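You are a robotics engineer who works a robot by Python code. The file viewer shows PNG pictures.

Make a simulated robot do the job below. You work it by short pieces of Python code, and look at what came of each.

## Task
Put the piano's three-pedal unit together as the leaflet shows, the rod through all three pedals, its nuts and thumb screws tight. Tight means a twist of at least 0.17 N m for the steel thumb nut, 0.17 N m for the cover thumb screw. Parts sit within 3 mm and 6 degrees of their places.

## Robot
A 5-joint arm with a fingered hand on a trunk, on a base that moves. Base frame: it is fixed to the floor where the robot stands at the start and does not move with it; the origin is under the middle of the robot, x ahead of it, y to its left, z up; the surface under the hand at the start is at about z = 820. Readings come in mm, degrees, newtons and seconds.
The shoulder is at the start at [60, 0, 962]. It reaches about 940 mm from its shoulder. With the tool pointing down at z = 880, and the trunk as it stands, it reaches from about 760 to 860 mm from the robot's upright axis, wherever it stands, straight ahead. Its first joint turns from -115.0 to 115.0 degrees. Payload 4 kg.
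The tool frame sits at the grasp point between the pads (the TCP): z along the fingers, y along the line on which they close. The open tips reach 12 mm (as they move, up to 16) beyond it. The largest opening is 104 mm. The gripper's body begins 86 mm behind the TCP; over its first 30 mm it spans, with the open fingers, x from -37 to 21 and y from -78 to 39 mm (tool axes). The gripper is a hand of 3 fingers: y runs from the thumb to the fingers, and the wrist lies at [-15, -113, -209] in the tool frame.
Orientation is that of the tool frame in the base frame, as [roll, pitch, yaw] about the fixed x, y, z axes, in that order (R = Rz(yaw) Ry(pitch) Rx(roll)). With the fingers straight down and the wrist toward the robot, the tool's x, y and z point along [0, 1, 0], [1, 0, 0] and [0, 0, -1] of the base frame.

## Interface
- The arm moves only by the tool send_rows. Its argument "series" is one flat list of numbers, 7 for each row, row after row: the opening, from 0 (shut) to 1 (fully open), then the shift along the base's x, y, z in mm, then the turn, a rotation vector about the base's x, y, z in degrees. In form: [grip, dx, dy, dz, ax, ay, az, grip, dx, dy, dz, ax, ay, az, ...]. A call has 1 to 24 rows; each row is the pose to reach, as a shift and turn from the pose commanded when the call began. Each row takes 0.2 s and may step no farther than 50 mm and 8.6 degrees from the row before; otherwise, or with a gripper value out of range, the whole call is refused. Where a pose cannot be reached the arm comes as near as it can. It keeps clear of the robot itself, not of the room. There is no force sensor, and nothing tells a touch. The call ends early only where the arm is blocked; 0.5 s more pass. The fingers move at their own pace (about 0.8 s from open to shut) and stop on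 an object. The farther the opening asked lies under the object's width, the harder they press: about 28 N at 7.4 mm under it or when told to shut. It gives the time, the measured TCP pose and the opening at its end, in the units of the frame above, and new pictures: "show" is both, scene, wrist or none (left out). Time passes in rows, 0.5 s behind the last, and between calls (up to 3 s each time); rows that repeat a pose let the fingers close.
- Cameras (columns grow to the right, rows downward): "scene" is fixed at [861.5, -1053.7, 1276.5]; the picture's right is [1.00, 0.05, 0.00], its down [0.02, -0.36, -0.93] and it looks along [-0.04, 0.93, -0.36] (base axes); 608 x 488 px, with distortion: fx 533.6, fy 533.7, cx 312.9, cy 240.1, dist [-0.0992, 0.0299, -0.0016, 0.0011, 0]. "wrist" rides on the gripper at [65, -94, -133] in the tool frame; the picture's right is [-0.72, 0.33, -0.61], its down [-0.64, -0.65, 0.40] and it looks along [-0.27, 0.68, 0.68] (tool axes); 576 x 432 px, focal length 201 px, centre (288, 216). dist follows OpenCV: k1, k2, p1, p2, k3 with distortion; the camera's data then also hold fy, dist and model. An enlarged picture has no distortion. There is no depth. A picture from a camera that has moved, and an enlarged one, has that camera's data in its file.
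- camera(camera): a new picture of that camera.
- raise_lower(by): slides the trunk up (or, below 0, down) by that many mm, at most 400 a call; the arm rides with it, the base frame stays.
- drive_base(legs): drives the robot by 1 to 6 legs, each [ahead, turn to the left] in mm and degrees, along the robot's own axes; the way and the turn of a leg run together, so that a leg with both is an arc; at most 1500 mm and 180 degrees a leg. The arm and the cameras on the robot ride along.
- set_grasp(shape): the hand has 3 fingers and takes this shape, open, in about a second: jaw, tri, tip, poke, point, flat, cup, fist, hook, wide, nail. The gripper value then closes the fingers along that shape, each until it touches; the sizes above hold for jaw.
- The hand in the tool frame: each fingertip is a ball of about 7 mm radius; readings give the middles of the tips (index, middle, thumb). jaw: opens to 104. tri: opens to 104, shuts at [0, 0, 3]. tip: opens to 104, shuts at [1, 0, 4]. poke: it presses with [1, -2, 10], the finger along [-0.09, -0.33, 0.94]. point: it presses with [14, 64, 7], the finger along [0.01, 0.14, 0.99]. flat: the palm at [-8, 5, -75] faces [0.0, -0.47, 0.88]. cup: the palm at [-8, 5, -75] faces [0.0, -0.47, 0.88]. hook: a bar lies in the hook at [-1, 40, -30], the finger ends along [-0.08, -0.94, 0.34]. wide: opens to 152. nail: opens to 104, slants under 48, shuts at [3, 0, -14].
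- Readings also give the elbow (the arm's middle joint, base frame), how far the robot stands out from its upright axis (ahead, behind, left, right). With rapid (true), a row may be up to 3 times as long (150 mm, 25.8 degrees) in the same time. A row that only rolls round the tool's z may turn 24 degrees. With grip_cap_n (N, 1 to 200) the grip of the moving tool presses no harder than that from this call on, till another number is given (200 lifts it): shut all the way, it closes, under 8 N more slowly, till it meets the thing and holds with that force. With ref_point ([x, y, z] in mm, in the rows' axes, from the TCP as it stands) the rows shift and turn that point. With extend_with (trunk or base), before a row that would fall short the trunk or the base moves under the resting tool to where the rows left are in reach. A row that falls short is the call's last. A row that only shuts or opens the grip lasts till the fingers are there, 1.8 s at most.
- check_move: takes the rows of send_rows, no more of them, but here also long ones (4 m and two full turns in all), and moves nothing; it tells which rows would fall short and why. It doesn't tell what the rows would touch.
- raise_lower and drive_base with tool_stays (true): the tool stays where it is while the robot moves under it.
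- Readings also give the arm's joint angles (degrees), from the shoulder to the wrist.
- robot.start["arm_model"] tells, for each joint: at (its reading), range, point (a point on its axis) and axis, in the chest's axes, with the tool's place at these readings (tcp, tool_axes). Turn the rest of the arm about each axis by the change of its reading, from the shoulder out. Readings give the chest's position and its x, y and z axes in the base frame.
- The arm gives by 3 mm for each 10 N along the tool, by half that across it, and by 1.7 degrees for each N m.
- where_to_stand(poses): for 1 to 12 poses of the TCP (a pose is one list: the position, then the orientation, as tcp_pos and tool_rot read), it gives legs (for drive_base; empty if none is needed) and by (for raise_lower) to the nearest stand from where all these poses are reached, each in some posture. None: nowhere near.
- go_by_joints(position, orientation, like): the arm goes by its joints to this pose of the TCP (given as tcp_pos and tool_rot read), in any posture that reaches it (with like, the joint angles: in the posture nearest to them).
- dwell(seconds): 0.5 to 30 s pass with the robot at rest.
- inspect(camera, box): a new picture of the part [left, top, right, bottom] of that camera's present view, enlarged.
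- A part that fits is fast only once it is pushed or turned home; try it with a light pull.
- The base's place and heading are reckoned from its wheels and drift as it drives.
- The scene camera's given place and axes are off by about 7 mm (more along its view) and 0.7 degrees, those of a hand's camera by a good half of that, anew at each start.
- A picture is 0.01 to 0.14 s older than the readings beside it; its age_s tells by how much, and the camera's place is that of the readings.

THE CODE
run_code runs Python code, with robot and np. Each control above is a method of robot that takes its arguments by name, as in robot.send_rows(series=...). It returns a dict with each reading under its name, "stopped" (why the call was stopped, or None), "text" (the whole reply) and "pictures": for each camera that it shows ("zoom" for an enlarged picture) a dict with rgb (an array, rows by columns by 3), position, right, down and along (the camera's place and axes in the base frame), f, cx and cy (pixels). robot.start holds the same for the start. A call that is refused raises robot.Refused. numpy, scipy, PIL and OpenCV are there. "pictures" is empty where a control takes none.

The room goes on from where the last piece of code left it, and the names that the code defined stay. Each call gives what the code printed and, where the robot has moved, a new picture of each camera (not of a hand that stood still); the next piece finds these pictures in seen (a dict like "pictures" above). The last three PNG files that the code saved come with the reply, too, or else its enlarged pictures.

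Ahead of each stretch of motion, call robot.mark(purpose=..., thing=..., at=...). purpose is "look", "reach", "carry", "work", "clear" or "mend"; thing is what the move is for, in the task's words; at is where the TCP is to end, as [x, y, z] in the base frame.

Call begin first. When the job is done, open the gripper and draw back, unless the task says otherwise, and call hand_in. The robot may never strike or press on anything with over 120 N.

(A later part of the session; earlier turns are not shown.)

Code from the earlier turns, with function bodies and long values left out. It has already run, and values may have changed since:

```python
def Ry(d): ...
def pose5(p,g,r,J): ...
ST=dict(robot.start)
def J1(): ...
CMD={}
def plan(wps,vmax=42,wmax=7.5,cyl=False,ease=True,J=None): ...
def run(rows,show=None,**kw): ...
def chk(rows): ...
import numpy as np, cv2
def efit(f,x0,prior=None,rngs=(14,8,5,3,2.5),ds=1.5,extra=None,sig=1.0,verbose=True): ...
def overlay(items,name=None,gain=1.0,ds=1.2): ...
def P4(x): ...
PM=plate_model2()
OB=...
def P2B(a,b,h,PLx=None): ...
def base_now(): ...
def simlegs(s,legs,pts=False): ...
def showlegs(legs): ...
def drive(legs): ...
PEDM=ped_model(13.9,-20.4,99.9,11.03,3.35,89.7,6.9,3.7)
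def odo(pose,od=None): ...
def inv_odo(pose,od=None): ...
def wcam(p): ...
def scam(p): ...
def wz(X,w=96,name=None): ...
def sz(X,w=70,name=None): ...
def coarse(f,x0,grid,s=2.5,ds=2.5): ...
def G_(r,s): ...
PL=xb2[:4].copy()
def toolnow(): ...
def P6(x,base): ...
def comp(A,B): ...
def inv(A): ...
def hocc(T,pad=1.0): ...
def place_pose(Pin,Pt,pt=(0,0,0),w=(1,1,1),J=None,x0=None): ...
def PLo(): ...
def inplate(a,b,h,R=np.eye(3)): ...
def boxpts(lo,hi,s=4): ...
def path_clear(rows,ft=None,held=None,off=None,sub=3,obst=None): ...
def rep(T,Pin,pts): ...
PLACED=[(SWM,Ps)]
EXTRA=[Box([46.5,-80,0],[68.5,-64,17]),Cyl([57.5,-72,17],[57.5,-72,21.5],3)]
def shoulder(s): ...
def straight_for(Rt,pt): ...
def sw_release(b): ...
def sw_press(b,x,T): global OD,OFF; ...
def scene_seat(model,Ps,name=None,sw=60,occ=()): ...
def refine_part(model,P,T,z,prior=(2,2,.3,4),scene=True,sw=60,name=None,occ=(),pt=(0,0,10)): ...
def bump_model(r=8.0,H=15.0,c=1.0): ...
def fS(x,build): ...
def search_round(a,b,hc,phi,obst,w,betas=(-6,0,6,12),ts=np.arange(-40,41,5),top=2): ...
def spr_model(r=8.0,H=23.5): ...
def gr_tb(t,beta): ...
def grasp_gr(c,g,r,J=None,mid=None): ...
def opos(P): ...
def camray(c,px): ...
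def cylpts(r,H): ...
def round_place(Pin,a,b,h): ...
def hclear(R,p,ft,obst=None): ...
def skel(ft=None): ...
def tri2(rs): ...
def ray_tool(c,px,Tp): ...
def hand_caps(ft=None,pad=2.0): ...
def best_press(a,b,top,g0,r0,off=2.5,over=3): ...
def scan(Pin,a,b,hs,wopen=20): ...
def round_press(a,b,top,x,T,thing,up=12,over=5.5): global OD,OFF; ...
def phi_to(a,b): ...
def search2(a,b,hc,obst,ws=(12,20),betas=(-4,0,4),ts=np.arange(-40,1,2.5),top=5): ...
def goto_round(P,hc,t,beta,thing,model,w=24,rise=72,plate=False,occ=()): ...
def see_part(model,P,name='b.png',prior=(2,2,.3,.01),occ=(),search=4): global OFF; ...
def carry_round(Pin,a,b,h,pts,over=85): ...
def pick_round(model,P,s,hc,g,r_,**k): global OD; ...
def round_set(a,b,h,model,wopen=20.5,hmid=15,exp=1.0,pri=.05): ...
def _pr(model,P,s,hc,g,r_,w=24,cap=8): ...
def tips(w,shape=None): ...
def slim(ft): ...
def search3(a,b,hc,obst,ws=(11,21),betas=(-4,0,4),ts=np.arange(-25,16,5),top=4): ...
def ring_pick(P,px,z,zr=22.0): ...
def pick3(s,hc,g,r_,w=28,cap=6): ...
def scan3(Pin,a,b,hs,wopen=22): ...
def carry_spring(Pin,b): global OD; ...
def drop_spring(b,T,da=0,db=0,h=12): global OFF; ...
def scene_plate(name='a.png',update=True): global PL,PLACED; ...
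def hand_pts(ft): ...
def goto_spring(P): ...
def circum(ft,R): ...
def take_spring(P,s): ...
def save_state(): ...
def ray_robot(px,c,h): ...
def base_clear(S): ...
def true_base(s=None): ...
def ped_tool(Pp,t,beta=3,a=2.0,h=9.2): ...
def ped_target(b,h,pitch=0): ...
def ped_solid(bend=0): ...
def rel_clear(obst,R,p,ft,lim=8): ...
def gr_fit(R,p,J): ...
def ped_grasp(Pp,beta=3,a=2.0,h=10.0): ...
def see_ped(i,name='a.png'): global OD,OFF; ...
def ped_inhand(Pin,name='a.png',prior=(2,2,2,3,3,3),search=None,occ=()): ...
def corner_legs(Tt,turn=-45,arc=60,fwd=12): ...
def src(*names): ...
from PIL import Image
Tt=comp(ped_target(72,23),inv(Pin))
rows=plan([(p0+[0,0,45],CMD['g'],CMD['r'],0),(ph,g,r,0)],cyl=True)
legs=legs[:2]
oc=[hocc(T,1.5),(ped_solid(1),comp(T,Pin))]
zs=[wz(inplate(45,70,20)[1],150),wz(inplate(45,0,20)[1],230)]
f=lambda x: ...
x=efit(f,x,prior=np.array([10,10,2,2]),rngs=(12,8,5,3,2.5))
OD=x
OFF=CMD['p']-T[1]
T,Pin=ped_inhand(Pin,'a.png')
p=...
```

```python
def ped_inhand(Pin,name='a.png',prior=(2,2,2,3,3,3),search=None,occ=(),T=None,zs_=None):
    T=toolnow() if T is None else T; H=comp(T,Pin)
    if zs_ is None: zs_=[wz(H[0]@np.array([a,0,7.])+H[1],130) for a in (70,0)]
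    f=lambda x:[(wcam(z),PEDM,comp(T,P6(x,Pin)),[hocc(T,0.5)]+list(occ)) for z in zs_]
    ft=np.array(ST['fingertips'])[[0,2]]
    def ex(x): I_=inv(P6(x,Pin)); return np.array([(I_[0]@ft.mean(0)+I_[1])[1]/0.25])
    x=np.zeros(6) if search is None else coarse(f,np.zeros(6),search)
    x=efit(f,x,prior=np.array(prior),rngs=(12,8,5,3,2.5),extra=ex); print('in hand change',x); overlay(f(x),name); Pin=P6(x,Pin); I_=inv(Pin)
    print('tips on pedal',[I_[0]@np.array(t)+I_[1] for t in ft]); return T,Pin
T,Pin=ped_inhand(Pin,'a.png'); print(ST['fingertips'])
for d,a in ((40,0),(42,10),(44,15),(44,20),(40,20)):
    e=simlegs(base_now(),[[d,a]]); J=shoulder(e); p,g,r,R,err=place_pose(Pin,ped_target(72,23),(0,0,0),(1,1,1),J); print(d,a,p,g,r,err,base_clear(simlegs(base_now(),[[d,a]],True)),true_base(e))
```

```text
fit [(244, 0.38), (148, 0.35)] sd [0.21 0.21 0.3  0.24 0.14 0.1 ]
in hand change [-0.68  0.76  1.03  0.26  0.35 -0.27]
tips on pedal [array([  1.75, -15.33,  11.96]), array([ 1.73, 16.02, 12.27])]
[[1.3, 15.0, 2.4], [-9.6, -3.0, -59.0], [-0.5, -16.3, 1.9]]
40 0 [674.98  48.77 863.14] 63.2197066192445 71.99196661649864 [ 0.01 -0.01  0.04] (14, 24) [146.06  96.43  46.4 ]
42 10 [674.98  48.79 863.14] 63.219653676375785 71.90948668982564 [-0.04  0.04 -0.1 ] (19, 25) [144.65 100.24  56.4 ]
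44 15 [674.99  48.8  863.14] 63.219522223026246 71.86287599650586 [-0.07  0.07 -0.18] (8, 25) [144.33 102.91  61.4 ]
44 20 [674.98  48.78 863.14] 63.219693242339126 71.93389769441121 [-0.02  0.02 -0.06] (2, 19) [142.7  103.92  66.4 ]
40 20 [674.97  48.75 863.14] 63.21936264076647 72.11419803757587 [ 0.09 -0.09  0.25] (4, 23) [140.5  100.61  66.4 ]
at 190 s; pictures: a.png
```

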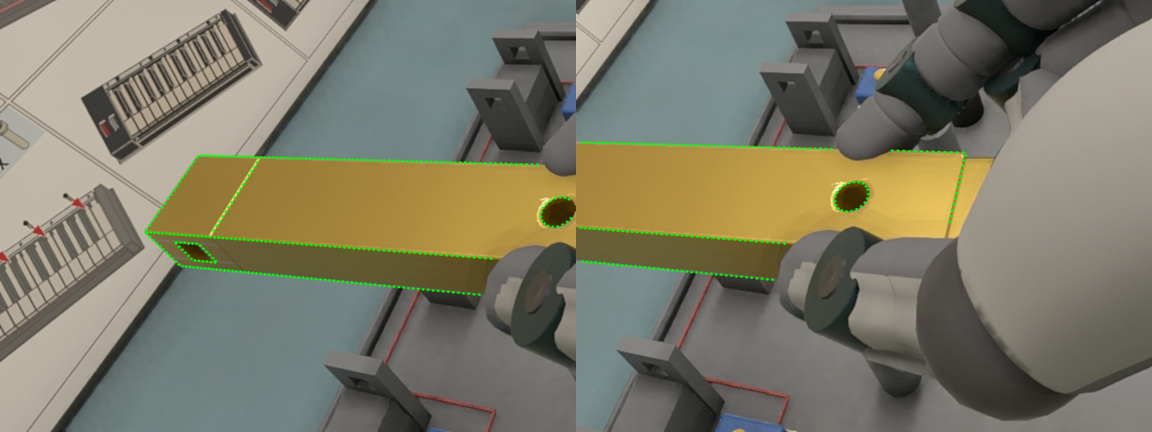

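```python
def loc_plate(name='a.png',search=6,held=None,centre=(45,70,20),w=(150,230),yaws=G_(1,1),step=2):
    global OD,OFF
    T=toolnow(); oc=[hocc(T,1.5)]+([(held,comp(T,Pin))] if held is not None else [])
    zs=[wz(inplate(*centre)[1],w[0]),wz(inplate(45,0,20)[1],w[1])]
    f=lambda x:[(wcam(z),PM,odo(P4(PL),x),oc+[(pm,odo(pp,x)) for pm,pp in PLACED]) for z in zs]
    x=coarse(f,OD,{0:G_(search,step),1:G_(search,step),3:yaws},s=3 if step<2.5 else 4) if search else OD
    x=efit(f,x,prior=np.array([10,10,2,2]),rngs=(10,8,5,3,2.5)); print('OD',x,x-OD); OD=x; OFF=CMD['p']-T[1]; print('OFF',OFF)
    if name: overlay(f(x),name)
    return T
drive([[41,5]])
T=loc_plate(held=ped_solid(1)); T,Pin=ped_inhand(Pin,'b.png')
rep(T,Pin,[(0,0,0),(100,0,0)])
p,g,r,R,err=place_pose(Pin,ped_target(72,23),(0,0,0),(1,1,1)); print(p,g,r,err,true_base(),base_clear([base_now()]))
```

```text
t 191.3 base [121.6  147.1   71.52] shoulder [205.12 138.99 890.81] heading 50.21794188823962 tcp [ 685.21 -138.46  961.3 ] w 18.1
fit [(34, 0.19), (202, 0.32)] sd [0.54 0.39 0.54 0.16]
OD [ 13.94 -14.63  -1.62  -1.54] [-0.69 -2.22 -0.8  -0.23]
OFF [1.13 1.28 0.54]
fit [(245, 0.34), (148, 0.39)] sd [0.2  0.21 0.29 0.24 0.14 0.1 ]
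in hand change [ 0.26 -0.12 -0.18  0.08  0.06 -0.31]
tips on pedal [array([  1.55, -15.18,  12.16]), array([ 1.36, 16.17, 12.43])]
part in plate [array([ 39.14, 133.39, 121.24]), array([138.3 , 146.23, 119.35])] rpy [0.61 1.08 7.38]
[674.86  46.97 862.52] 63.32087230246461 71.78015253014156 [-0.11  0.1  -0.29] [145.19  98.39  51.75] (17, 24)
at 191 s; pictures: scene, wrist, a.png, b.png
```

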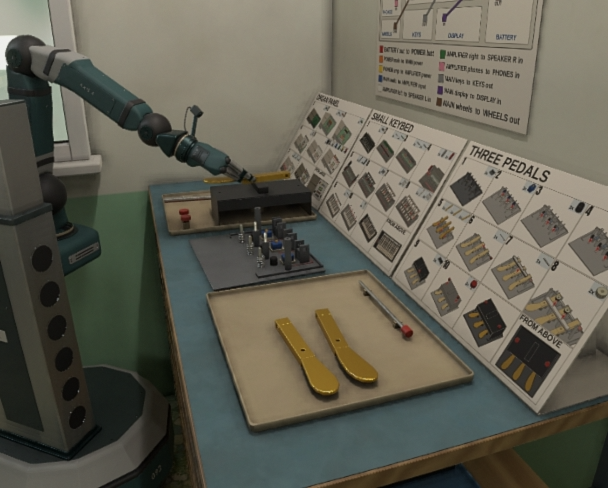

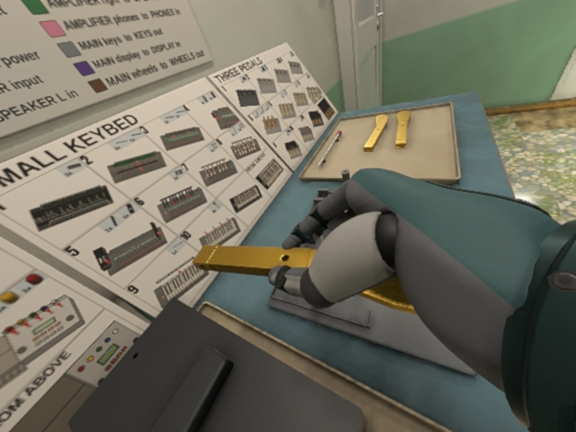

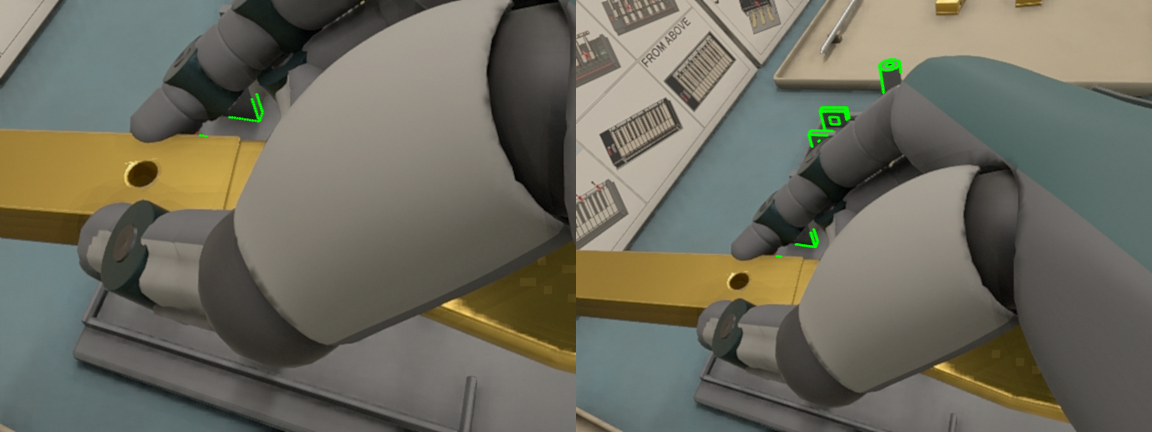

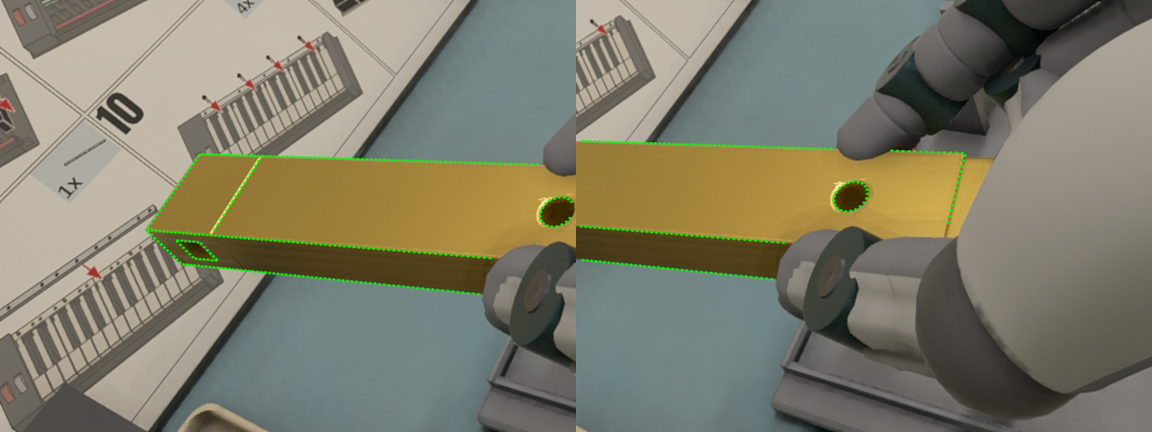

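```python
pedpts=np.vstack([boxpts([-20,-11,0],[100,11,14],4),boxpts([-110,-20,7],[-20,25,14],6)])
def ped_pose(b,h,pitch=0,da=0,db=0,w=(.5,1,3)):
    Pt=inplate(da,b+db,h,Ry(-pitch)); p,g,r,R,err=place_pose(Pin,Pt,(0,0,0),w); return p+OFF,g,r,err
p1,g1,r1,e1=ped_pose(72,85); p2,g2,r2,e2=ped_pose(72,50); print(p2,g2,r2,e2)
rows=plan([(p1,g1,r1,0),(p2,g2,r2,0)],vmax=30); print(path_clear(rows,held=(Pin,pedpts))); chk(rows)
sv=dict(CMD)
for h in (45,40,35,30,25,23):
    p,g,r,e=ped_pose(72,h); R=pose5(p,g,r,J1())[0]
    print(h,hclear(R,p-OFF,np.array(ST['fingertips'])))
```

```text
[675.95  48.38 890.06] 63.66598943581572 71.26545994700604 [-0.68  0.16 -0.05]
60/c0/55 58/c0/49 52/c30/38 36/c30/21 22/c30/14 18/c0/8
45 {}
40 {}
35 {}
30 {0: 5.6}
25 {0: 5.1, 6: 5.8}
23 {0: 5.1, 6: 5.8}
at 191 s; pictures: scene, wrist
```

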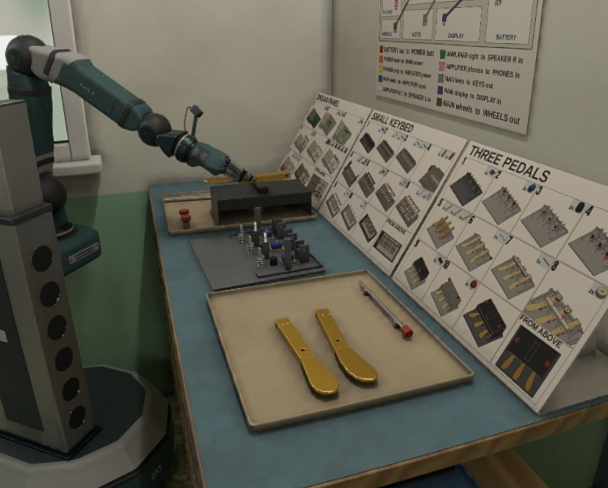

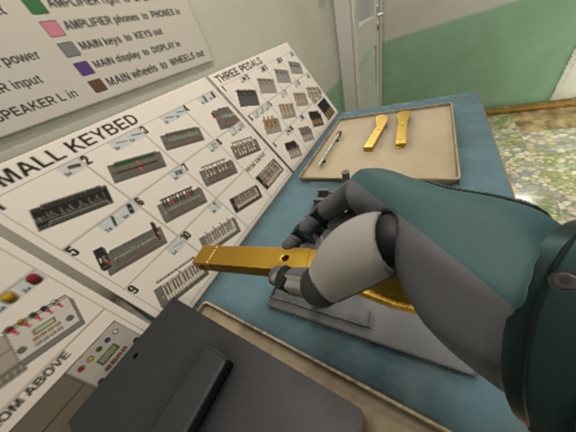

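```python
run(rows)
def ped_look(b,bend,name='a.png',search=3):
    global OD,OFF,Pin
    T=toolnow(); H=comp(T,Pin); zs=[wz(inplate(75,b,35)[1],120),wz(inplate(5,b,40)[1],110),wz(inplate(45,0,20)[1],260)]
    pl=lambda x:[(pm,odo(pp,x)) for pm,pp in PLACED]; ft=np.array(ST['fingertips'])[[0,2]]
    def f(x):
        od=x[:4]; Hh=comp(T,P6(x[4:],Pin)); oc=[hocc(T,1.0),(ped_solid(bend),Hh)]
        return [(wcam(z),PM,odo(P4(PL),od),oc+pl(od)) for z in (zs[0],zs[2])]+[(wcam(z),PEDM,Hh,[hocc(T,.5),(PM,odo(P4(PL),od))]) for z in zs[:2]]
    def ex(x): I_=inv(P6(x[4:],Pin)); return np.array([(I_[0]@ft.mean(0)+I_[1])[1]/0.25])
    x0=np.r_[OD,np.zeros(6)]
    x=coarse(f,x0,{0:G_(search,1),1:G_(search,1),2:G_(1,1)},s=2) if search else x0
    x=efit(f,x,prior=np.r_[5,5,2,1,1,1,1,1,1,2],rngs=(8,5,3,2.5),extra=ex); print('OD',x[:4],x[:4]-OD,'in hand',x[4:])
    it=f(x); overlay([it[0],it[2],it[3]],name); OD=x[:4]; Pin=P6(x[4:],Pin); OFF=CMD['p']-T[1]; print('OFF',OFF)
    rep(T,Pin,[(0,0,0),(100,0,0)]); return T
T=ped_look(72,1)
```

```text
t 192.9 tcp [675.9  46.7 888.7] err [-0.05 -1.68 -1.36] rot err [-0.16  0.13  0.06] w 18.1 q [91.8, 6.3, 0.0, 130.8, 0.0, -20.6, 71.0] chest [121.7, 147.0, 890.8]
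fit [(442, 0.42), (1082, 0.35), (244, 0.28), (128, 0.36)] sd [0.13 0.04 0.13 0.04 0.19 0.2  0.27 0.22 0.12 0.1 ]
OD [ 14.37 -13.55  -2.44  -1.44] [ 0.43  1.08 -0.82  0.09] in hand [-0.44  0.34  0.3   0.43  0.38 -0.05]
OFF [0.9  1.51 3.12]
part in plate [array([-0.82, 71.19, 48.54]), array([99.17, 71.09, 47.13])] rpy [-0.36  0.8  -0.06]
at 193 s; pictures: scene, wrist, a.png
```

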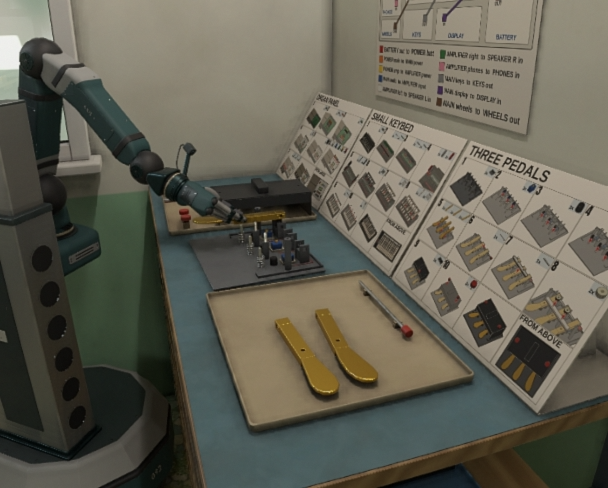

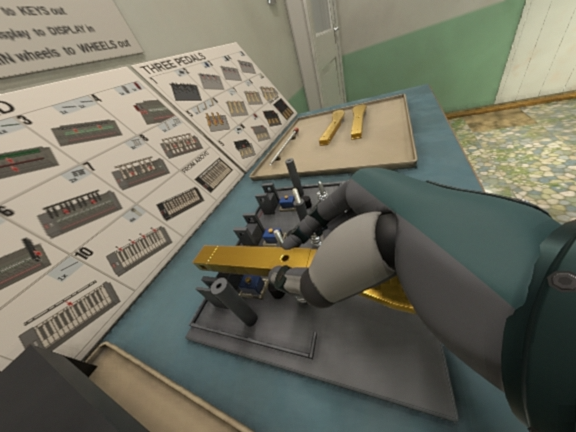

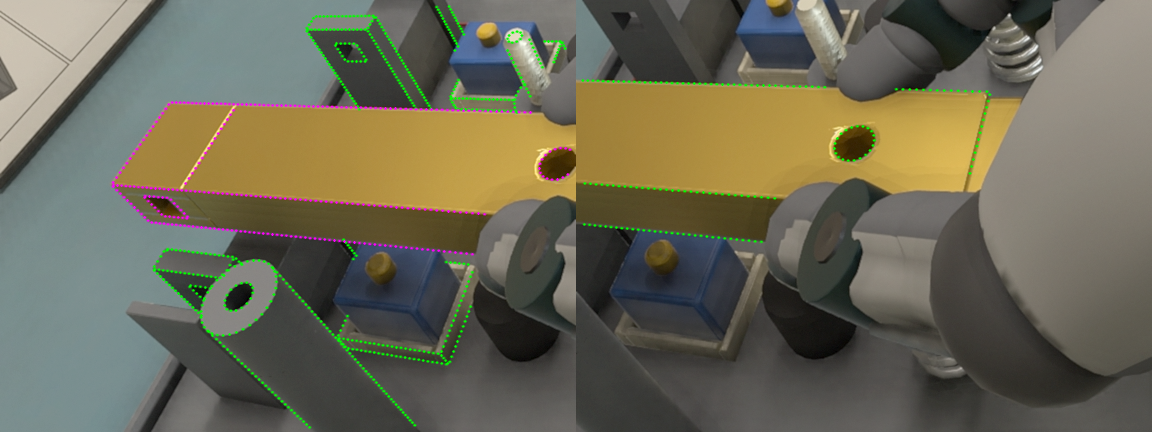

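```python
p,g,r,e=ped_pose(72,43,pitch=0); print(p-CMD['p'],g-CMD['g'],r-CMD['r'],e)
run(plan([(p,g,r,0)],vmax=8))
T=ped_look(72,1,search=0)
z=sz(inv_odo(comp(T,Pin))[1]+P4(PL)[0]@np.array([35,0,0.]),90)
Hw=inv_odo(comp(T,Pin)); overlay([(scam(z),PEDM,Hw,[(PM,P4(PL))]),(scam(z),PM,P4(PL),[(ped_solid(1),Hw)])],'b.png')
```

```text
[ 0.28  1.08 -5.54] 0.5797854113289986 -0.08473909064100837 [-0.7   0.17 -0.05]
t 193.5 tcp [675.5  49.5 882.2] err [-0.73  0.04 -2.32] rot err [ 0.15  0.35 -0.18] w 18.1 q [91.7, 7.1, 0.0, 131.3, 0.0, -22.3, 71.2] chest [121.5, 147.1, 890.8]
fit [(454, 0.37), (1124, 0.39), (239, 0.23), (133, 0.26)] sd [0.13 0.05 0.12 0.04 0.18 0.19 0.26 0.21 0.12 0.09]
OD [ 12.48 -13.55  -0.74  -1.51] [-1.89 -0.    1.7  -0.07] in hand [-0.16  0.21  0.27  0.18  0.06 -0.07]
OFF [2.52 1.37 1.82]
part in plate [array([-0.16, 72.28, 42.87]), array([99.84, 72.12, 42.18])] rpy [-0.34  0.4  -0.09]
at 193 s; pictures: scene, wrist, a.png, b.png
```

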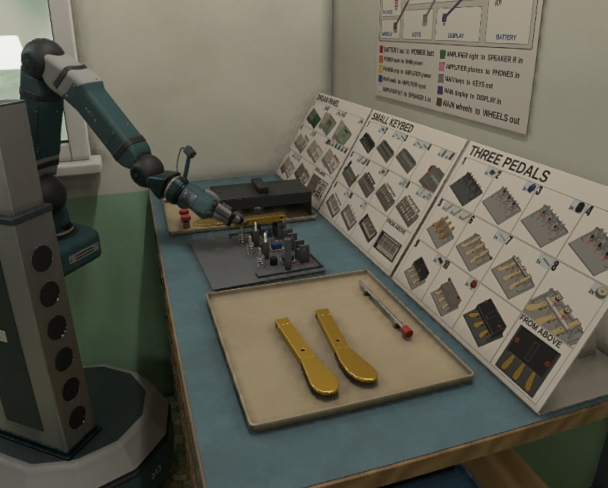

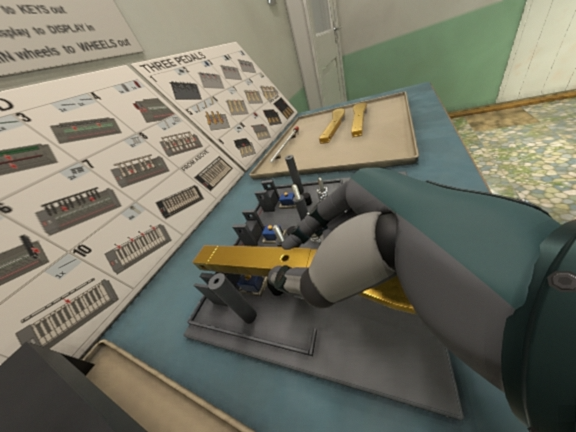

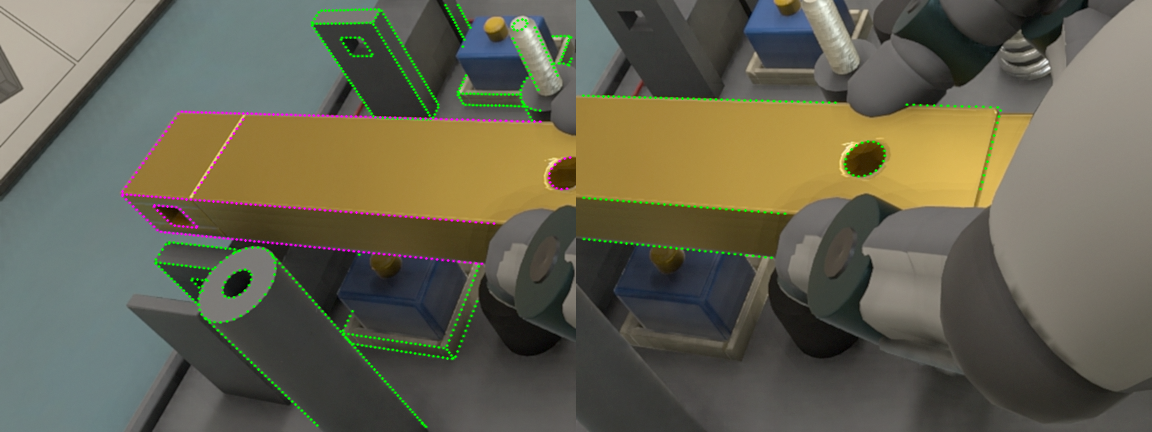

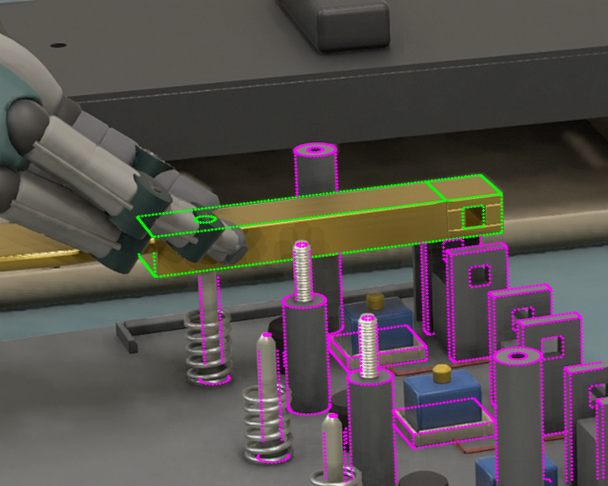

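```python
p,g,r,e=ped_pose(72,32,pitch=-0.3); print(p-CMD['p'],g-CMD['g'],r-CMD['r'],e)
run(plan([(p,g,r,0)],vmax=4))
T=ped_look(72,1,search=0)
def scene_ped(T,a=35,w=90,name='b.png'):
    Hw=inv_odo(comp(T,Pin)); z=sz(Hw[1]+Hw[0]@np.array([a,0,0.]),w); overlay([(scam(z),PEDM,Hw,[(PM,P4(PL))])],name)
scene_ped(T)
```

```text
[  0.25  -0.16 -10.87] -0.14029961035909366 -0.16883640526056354 [-0.54  0.13 -0.04]
t 194.5 tcp [674.3  48.2 877.5] err [-2.18 -1.1   3.85] rot err [ 0.06 -0.31 -0.36] w 17.0 q [91.7, 7.9, 0.0, 131.7, 0.0, -23.9, 71.2] chest [121.1, 147.6, 891.7]
fit [(424, 0.39), (1107, 0.37), (39, 0.6), (28, 1.04)] sd [0.13 0.05 0.12 0.04 0.27 0.27 0.36 0.69 0.39 0.26]
OD [ 13.75 -14.44  -0.69  -1.55] [ 1.27 -0.89  0.05 -0.04] in hand [ 1.1  -1.4  -1.32 -0.02  0.09  0.33]
OFF [ 1.59  2.21 -4.28]
part in plate [array([ 0.7 , 70.74, 36.74]), array([100.7 ,  71.09,  36.44])] rpy [-0.6   0.17  0.2 ]
at 194 s; pictures: scene, wrist, a.png, b.png
```

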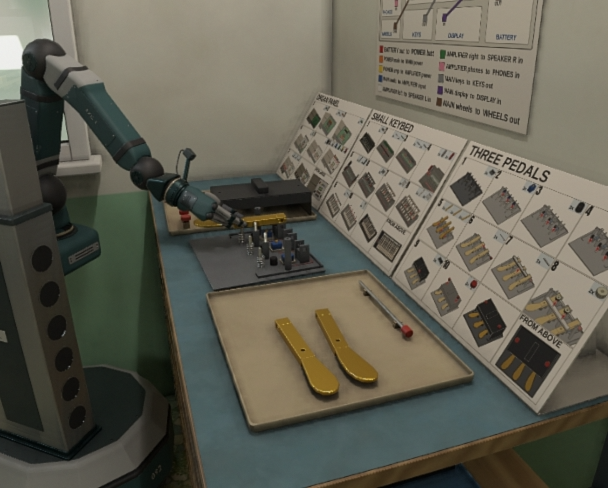

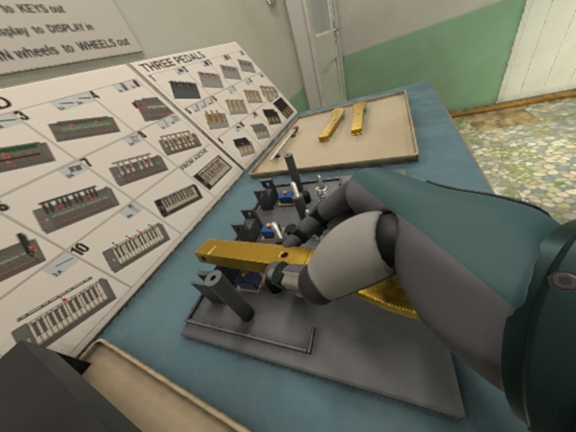

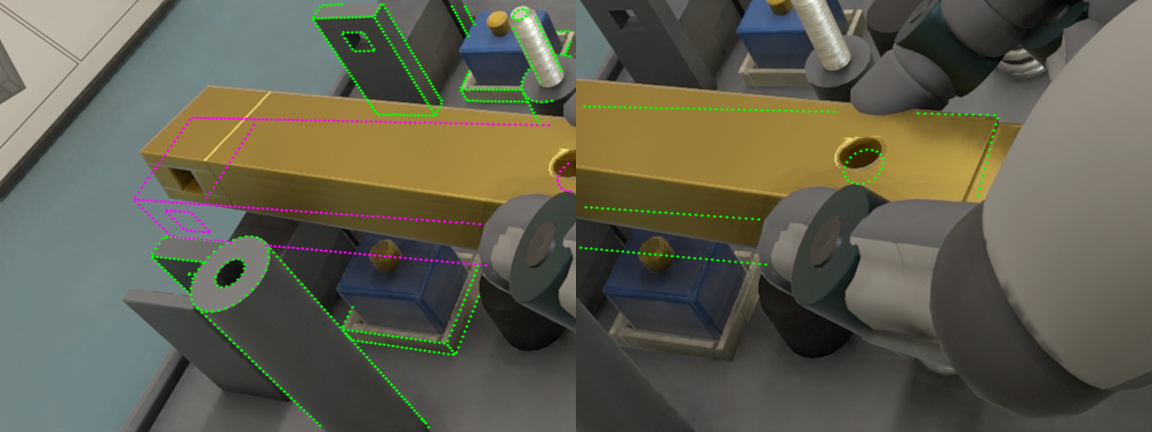

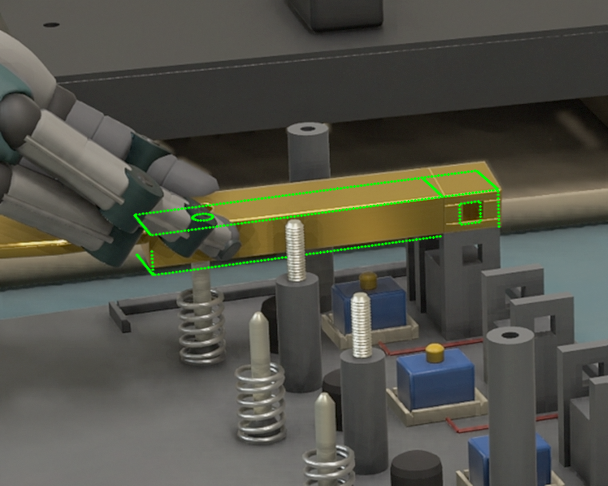

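```python
print(ST['fingertips'])
T=toolnow(); H0=comp(T,Pin)
zs_=[wz(H0[0]@np.array([a,0,7.])+H0[1],130) for a in (70,0)]
zsc=sz(inv_odo(H0)[1]+P4(PL)[0]@np.array([40,0,0.]),80)
f=lambda x:[(wcam(z),PEDM,P6(x,H0),[hocc(T,0.5),(PM,PLo())]) for z in zs_]+[(scam(zsc),PEDM,inv_odo(P6(x,H0)),[(hand_caps(None,1),inv_odo(T)),(PM,P4(PL))])]
x=coarse(f,np.zeros(6),{1:G_(3,1.5),2:np.arange(0,6,1.5),3:G_(12,4),4:G_(3,1.5),5:G_(4,2)},s=3); print(x)
x=efit(f,x,prior=np.array([3,3,3,10,5,5]),rngs=(12,8,5,3,2.5)); print(x); overlay(f(x),'a.png')
Hn=P6(x,H0); Pn=comp(inv(T),Hn); rep(T,Pn,[(0,0,0),(100,0,0),(90,-11,0),(90,11,0)])
Ip=inv(PLo()); print('tips in plate',[Ip[0]@(T[0]@np.array(t)+T[1])+Ip[1] for t in ST['fingertips']])
z=sz(P2B(5,72,35),40,'b.png'); z=sz(P2B(88,72,38),40,'c.png')
```

```text
[[0.6, 15.9, 4.3], [-9.6, -3.0, -59.0], [3.4, -13.9, 2.3]]
[ 0.   1.5  3.   8.  -1.5 -4. ]
fit [(247, 0.43), (154, 0.39), (255, 0.65)] sd [0.08 0.08 0.08 0.2  0.07 0.07]
[-0.04  1.72  3.22  9.17 -0.82 -4.15]
part in plate [array([ 0.66, 72.5 , 39.94]), array([100.41,  65.53,  40.56]), array([89.69, 55.38, 38.85]), array([91.19, 77.08, 42.14])] rpy [ 8.58 -0.35 -4.  ]
tips in plate [array([ 2.91, 55.78, 48.36]), array([-55.74,  76.2 ,  73.09]), array([ 3.77, 85.46, 52.64])]
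at 194 s; pictures: a.png, b.png, c.png
```

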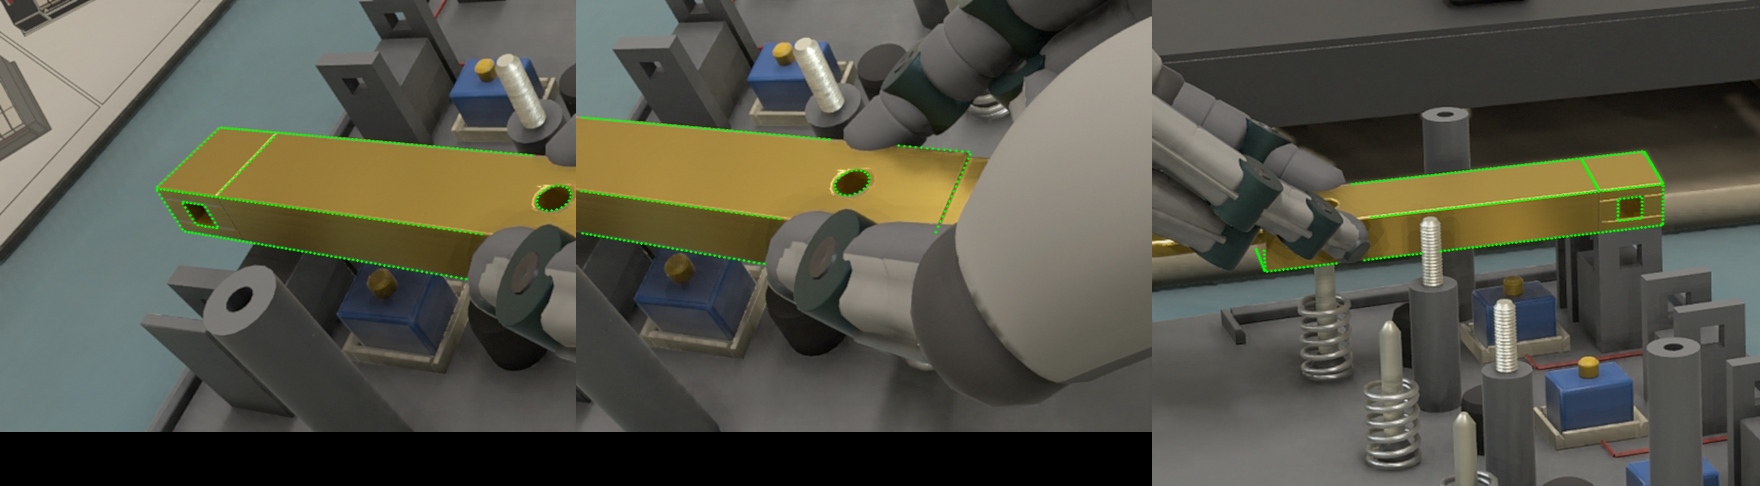

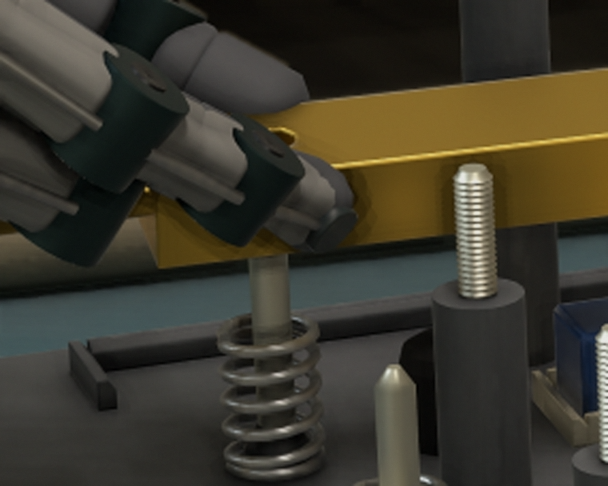

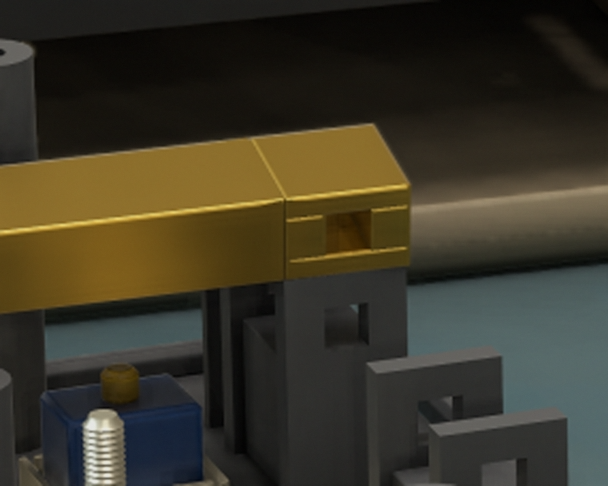

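```python
def zi(cam,c,w):
    h=w*(0.8 if cam=='scene' else .75); r=robot.inspect(camera=cam,box=[c[0]-w/2,c[1]-h/2,c[0]+w/2,c[1]+h/2]); return r['pictures']['zoom']['rgb']
def mont(ims,name,n=3,gain=1.):
    H=max(i.shape[0] for i in ims); W=max(i.shape[1] for i in ims); rows_=int(np.ceil(len(ims)/n)); M=np.zeros((H*rows_,W*min(n,len(ims)),3),np.uint8)
    for k,i in enumerate(ims): M[k//n*H:k//n*H+i.shape[0],k%n*W:k%n*W+i.shape[1]]=np.clip(255*(i/255.)**.8*gain,0,255)
    Image.fromarray(M).save(name)
mont([zi('scene',(441,228),50),zi('scene',(475,256),56),zi('scene',(508,277),60),zi('scene',(555,313),80)],'a.png',2)
mont([zi('scene',(303,350),20),zi('scene',(337,340),20),sz(P2B(0,0,36),14)['rgb'],sz(P2B(0,-72,36),14)['rgb'],zi('wrist',(287,254),24),zi('wrist',(321,186),24)],'b.png',3)
```

```text
at 194 s; pictures: a.png, b.png
```

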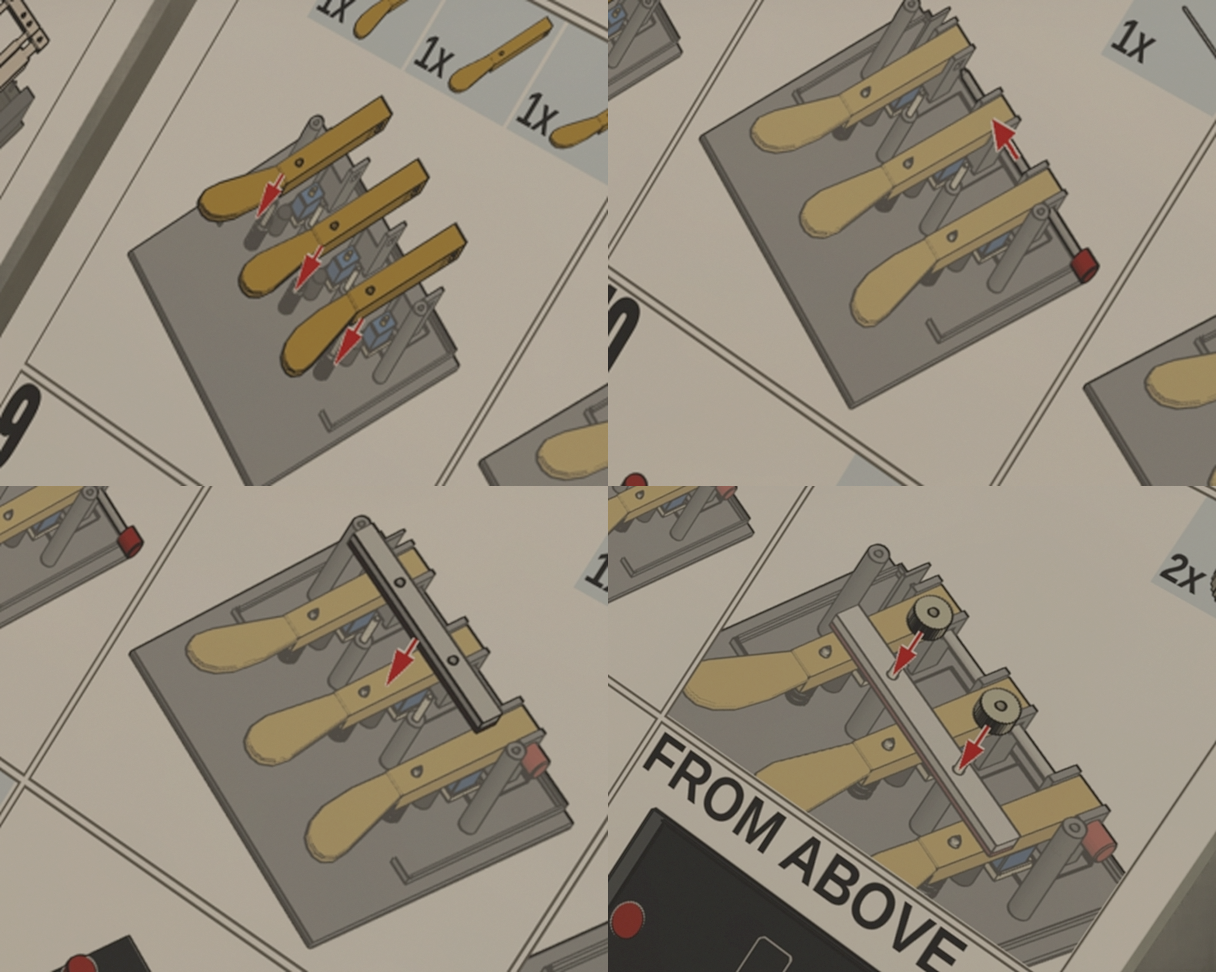

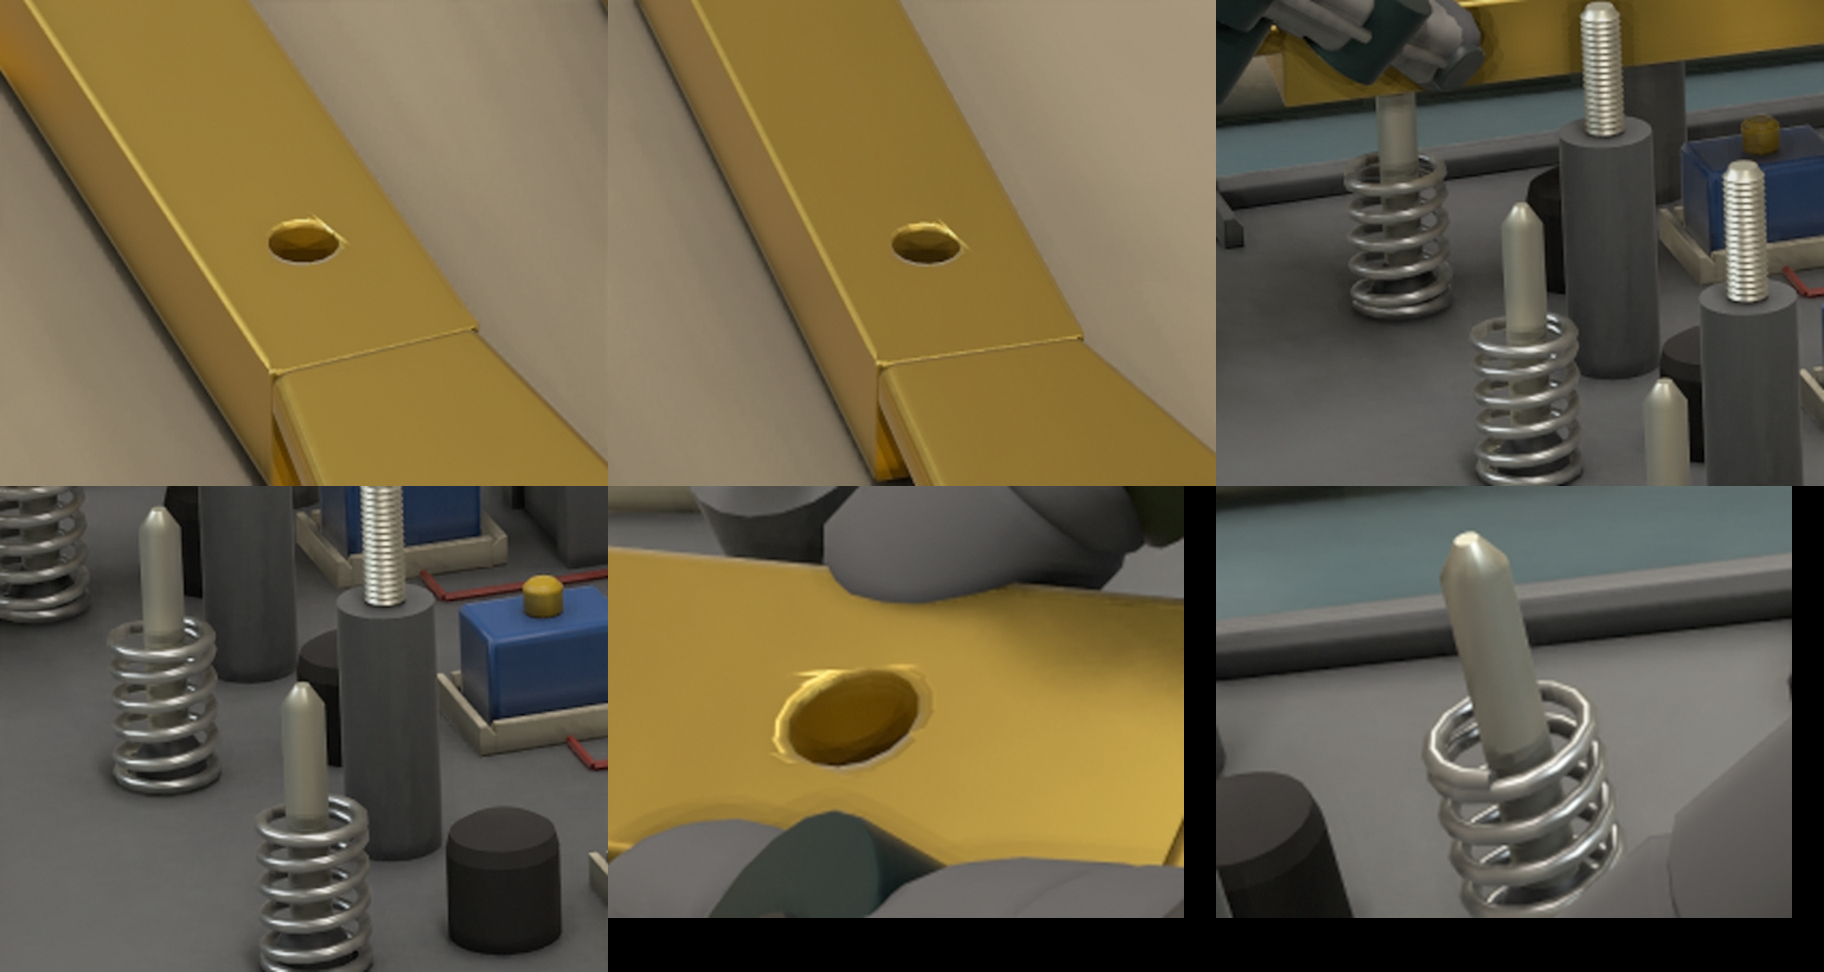

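```python
robot.mark(purpose='mend',thing='left pedal',at=[float(x) for x in CMD['p']+[0,0,12]])
run(plan([(CMD['p']+[0,0,12.5],CMD['g'],CMD['r'],0)],vmax=7))
print(ST['fingertips'])
def ped_free(H0,search=None,name='a.png',bend=1,prior=(3,3,3,10,5,5)):
    T=toolnow()
    zs_=[wz(H0[0]@np.array([a,0,7.])+H0[1],130) for a in (70,0)]
    zsc=sz(inv_odo(H0)[1]+P4(PL)[0]@np.array([40,0,0.]),80)
    f=lambda x:[(wcam(z),PEDM,P6(x,H0),[hocc(T,0.5),(PM,PLo())]) for z in zs_]+[(scam(zsc),PEDM,inv_odo(P6(x,H0)),[(hand_caps(None,1),inv_odo(T)),(PM,P4(PL))])]
    x=coarse(f,np.zeros(6),search,s=3) if search else np.zeros(6)
    x=efit(f,x,prior=np.array(prior),rngs=(12,8,5,3,2.5)); print(x); overlay(f(x),name)
    Hn=P6(x,H0); Pn=comp(inv(T),Hn); rep(T,Pn,[(0,0,0),(90,0,0)]); I_=inv(Pn); print('tips on pedal',[I_[0]@np.array(t)+I_[1] for t in np.array(ST['fingertips'])[[0,2]]])
    return T,Pn
T=toolnow()
T,Pn=ped_free(comp(T,Pin),{1:G_(3,1.5),2:np.arange(0,6,1.5),3:G_(8,4),4:G_(3,1.5),5:G_(4,2)})
```

```text
t 195.5 tcp [675.9  48.4 884.4] err [-0.58 -0.9  -1.75] rot err [ 0.19  0.15 -0.2 ] w 16.4 q [91.7, 6.8, 0.0, 131.0, 0.0, -21.8, 71.2] chest [122.1, 146.7, 892.1]
[[0.6, 15.9, 4.3], [-9.6, -3.0, -59.0], [0.7, -13.9, 2.7]]
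fit [(247, 0.39), (158, 0.33), (257, 0.62)] sd [0.09 0.08 0.08 0.2  0.07 0.07]
[-0.29  1.17  1.55  6.01  0.82 -1.83]
part in plate [array([ 1.11, 72.14, 45.25]), array([91.05, 69.78, 42.99])] rpy [ 5.71  1.43 -1.5 ]
tips on pedal [array([  2.76, -15.05,  11.61]), array([ 1.7 , 14.75, 10.55])]
at 195 s; pictures: scene, wrist, a.png
```

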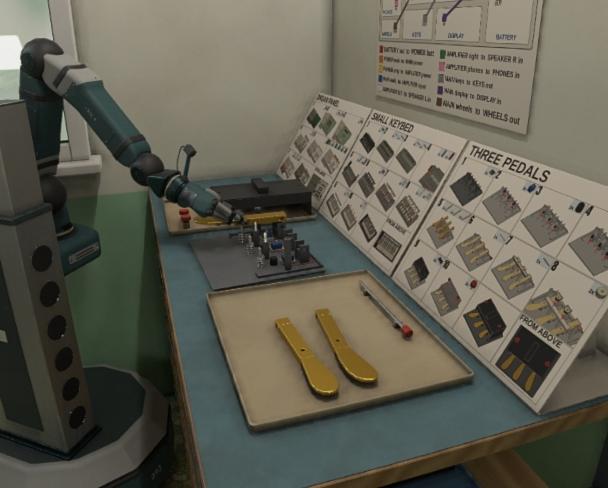

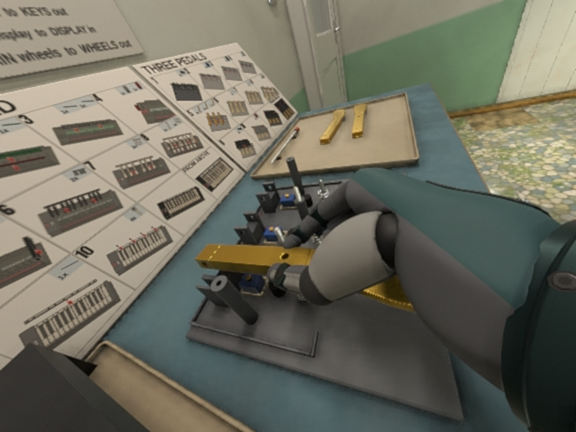

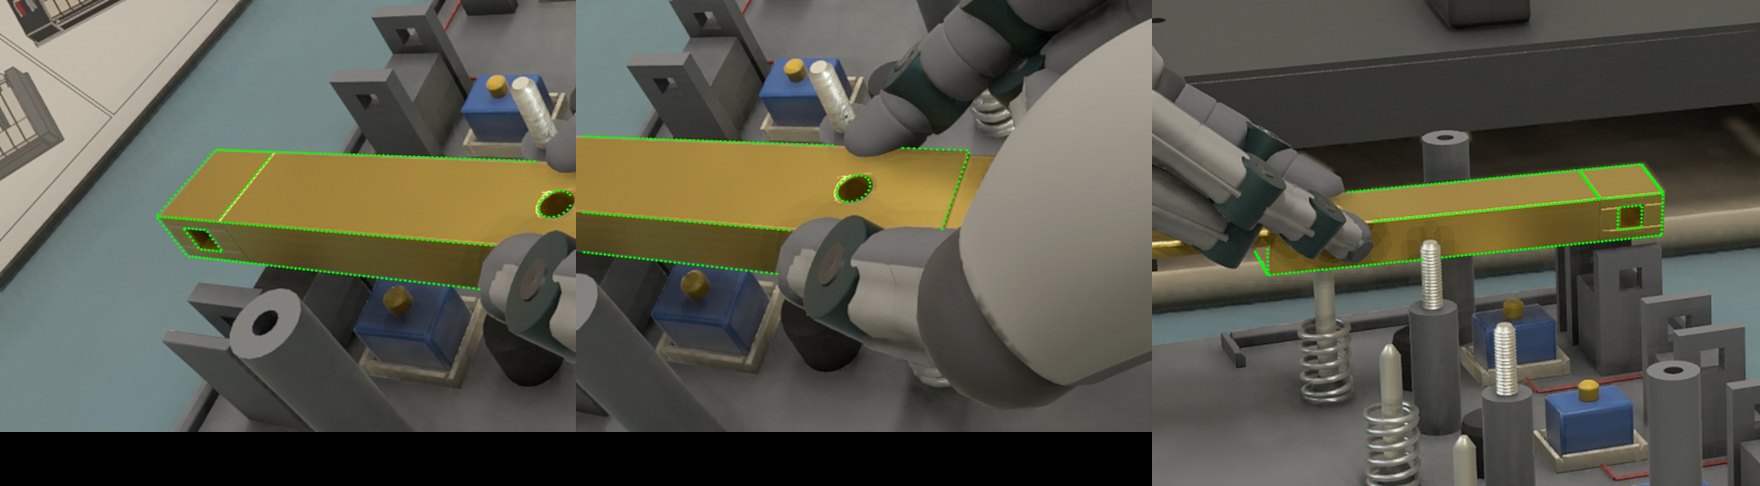

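```python
Pin=Pn
T=ped_look(72,1,search=0,name='b.png')
p,g,r,e=ped_pose(72,44,pitch=2.5,w=(1,.5,3)); print(p-CMD['p'],g-CMD['g'],r-CMD['r'],e)
rows=plan([(p,g,r,0)],vmax=6,wmax=3); print(path_clear(rows,held=(Pin,pedpts)))
run(rows)
T=ped_look(72,1,search=0)
scene_ped(T)
```

```text
fit [(445, 0.37), (1094, 0.38), (244, 0.23), (132, 0.19)] sd [0.13 0.04 0.13 0.04 0.17 0.21 0.23 0.2  0.11 0.1 ]
OD [ 13.44 -14.29  -1.66  -1.61] [-0.31  0.15 -0.97 -0.05] in hand [-0.45 -0.16 -0.11 -0.33  0.13 -0.09]
OFF [0.93 1.78 1.25]
part in plate [array([ 0.67, 71.75, 46.1 ]), array([100.59,  69.08,  43.36])] rpy [ 5.39  1.57 -1.53]
[-1.59  1.   -2.17] 5.275710010228366 -3.1741034414489917 [-0.6   2.08 -0.21]
13/c6/4 12/c6/3 11/c6/3 11/c6/2
t 196.7 tcp [672.3  49.4 884. ] err [-2.58 -0.9   0.02] rot err [-0.09 -0.06 -0.16] w 16.9 q [91.7, 8.2, 0.0, 133.8, 0.0, -31.6, 67.8] chest [122.0, 146.7, 892.1]
fit [(375, 0.44), (973, 0.37), (133, 0.77), (106, 0.76)] sd [0.14 0.06 0.14 0.04 0.2  0.23 0.25 0.49 0.15 0.15]
OD [ 13.01 -13.38  -3.2   -1.4 ] [-0.42  0.92 -1.53  0.21] in hand [-0.05 -0.26 -1.47 -1.   -0.67  2.14]
OFF [1.75 1.06 2.46]
part in plate [array([ 0.36, 71.68, 42.86]), array([100.3 ,  74.79,  44.68])] rpy [-1.7  -1.04  1.79]
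at 197 s; pictures: scene, wrist, a.png, b.png
```

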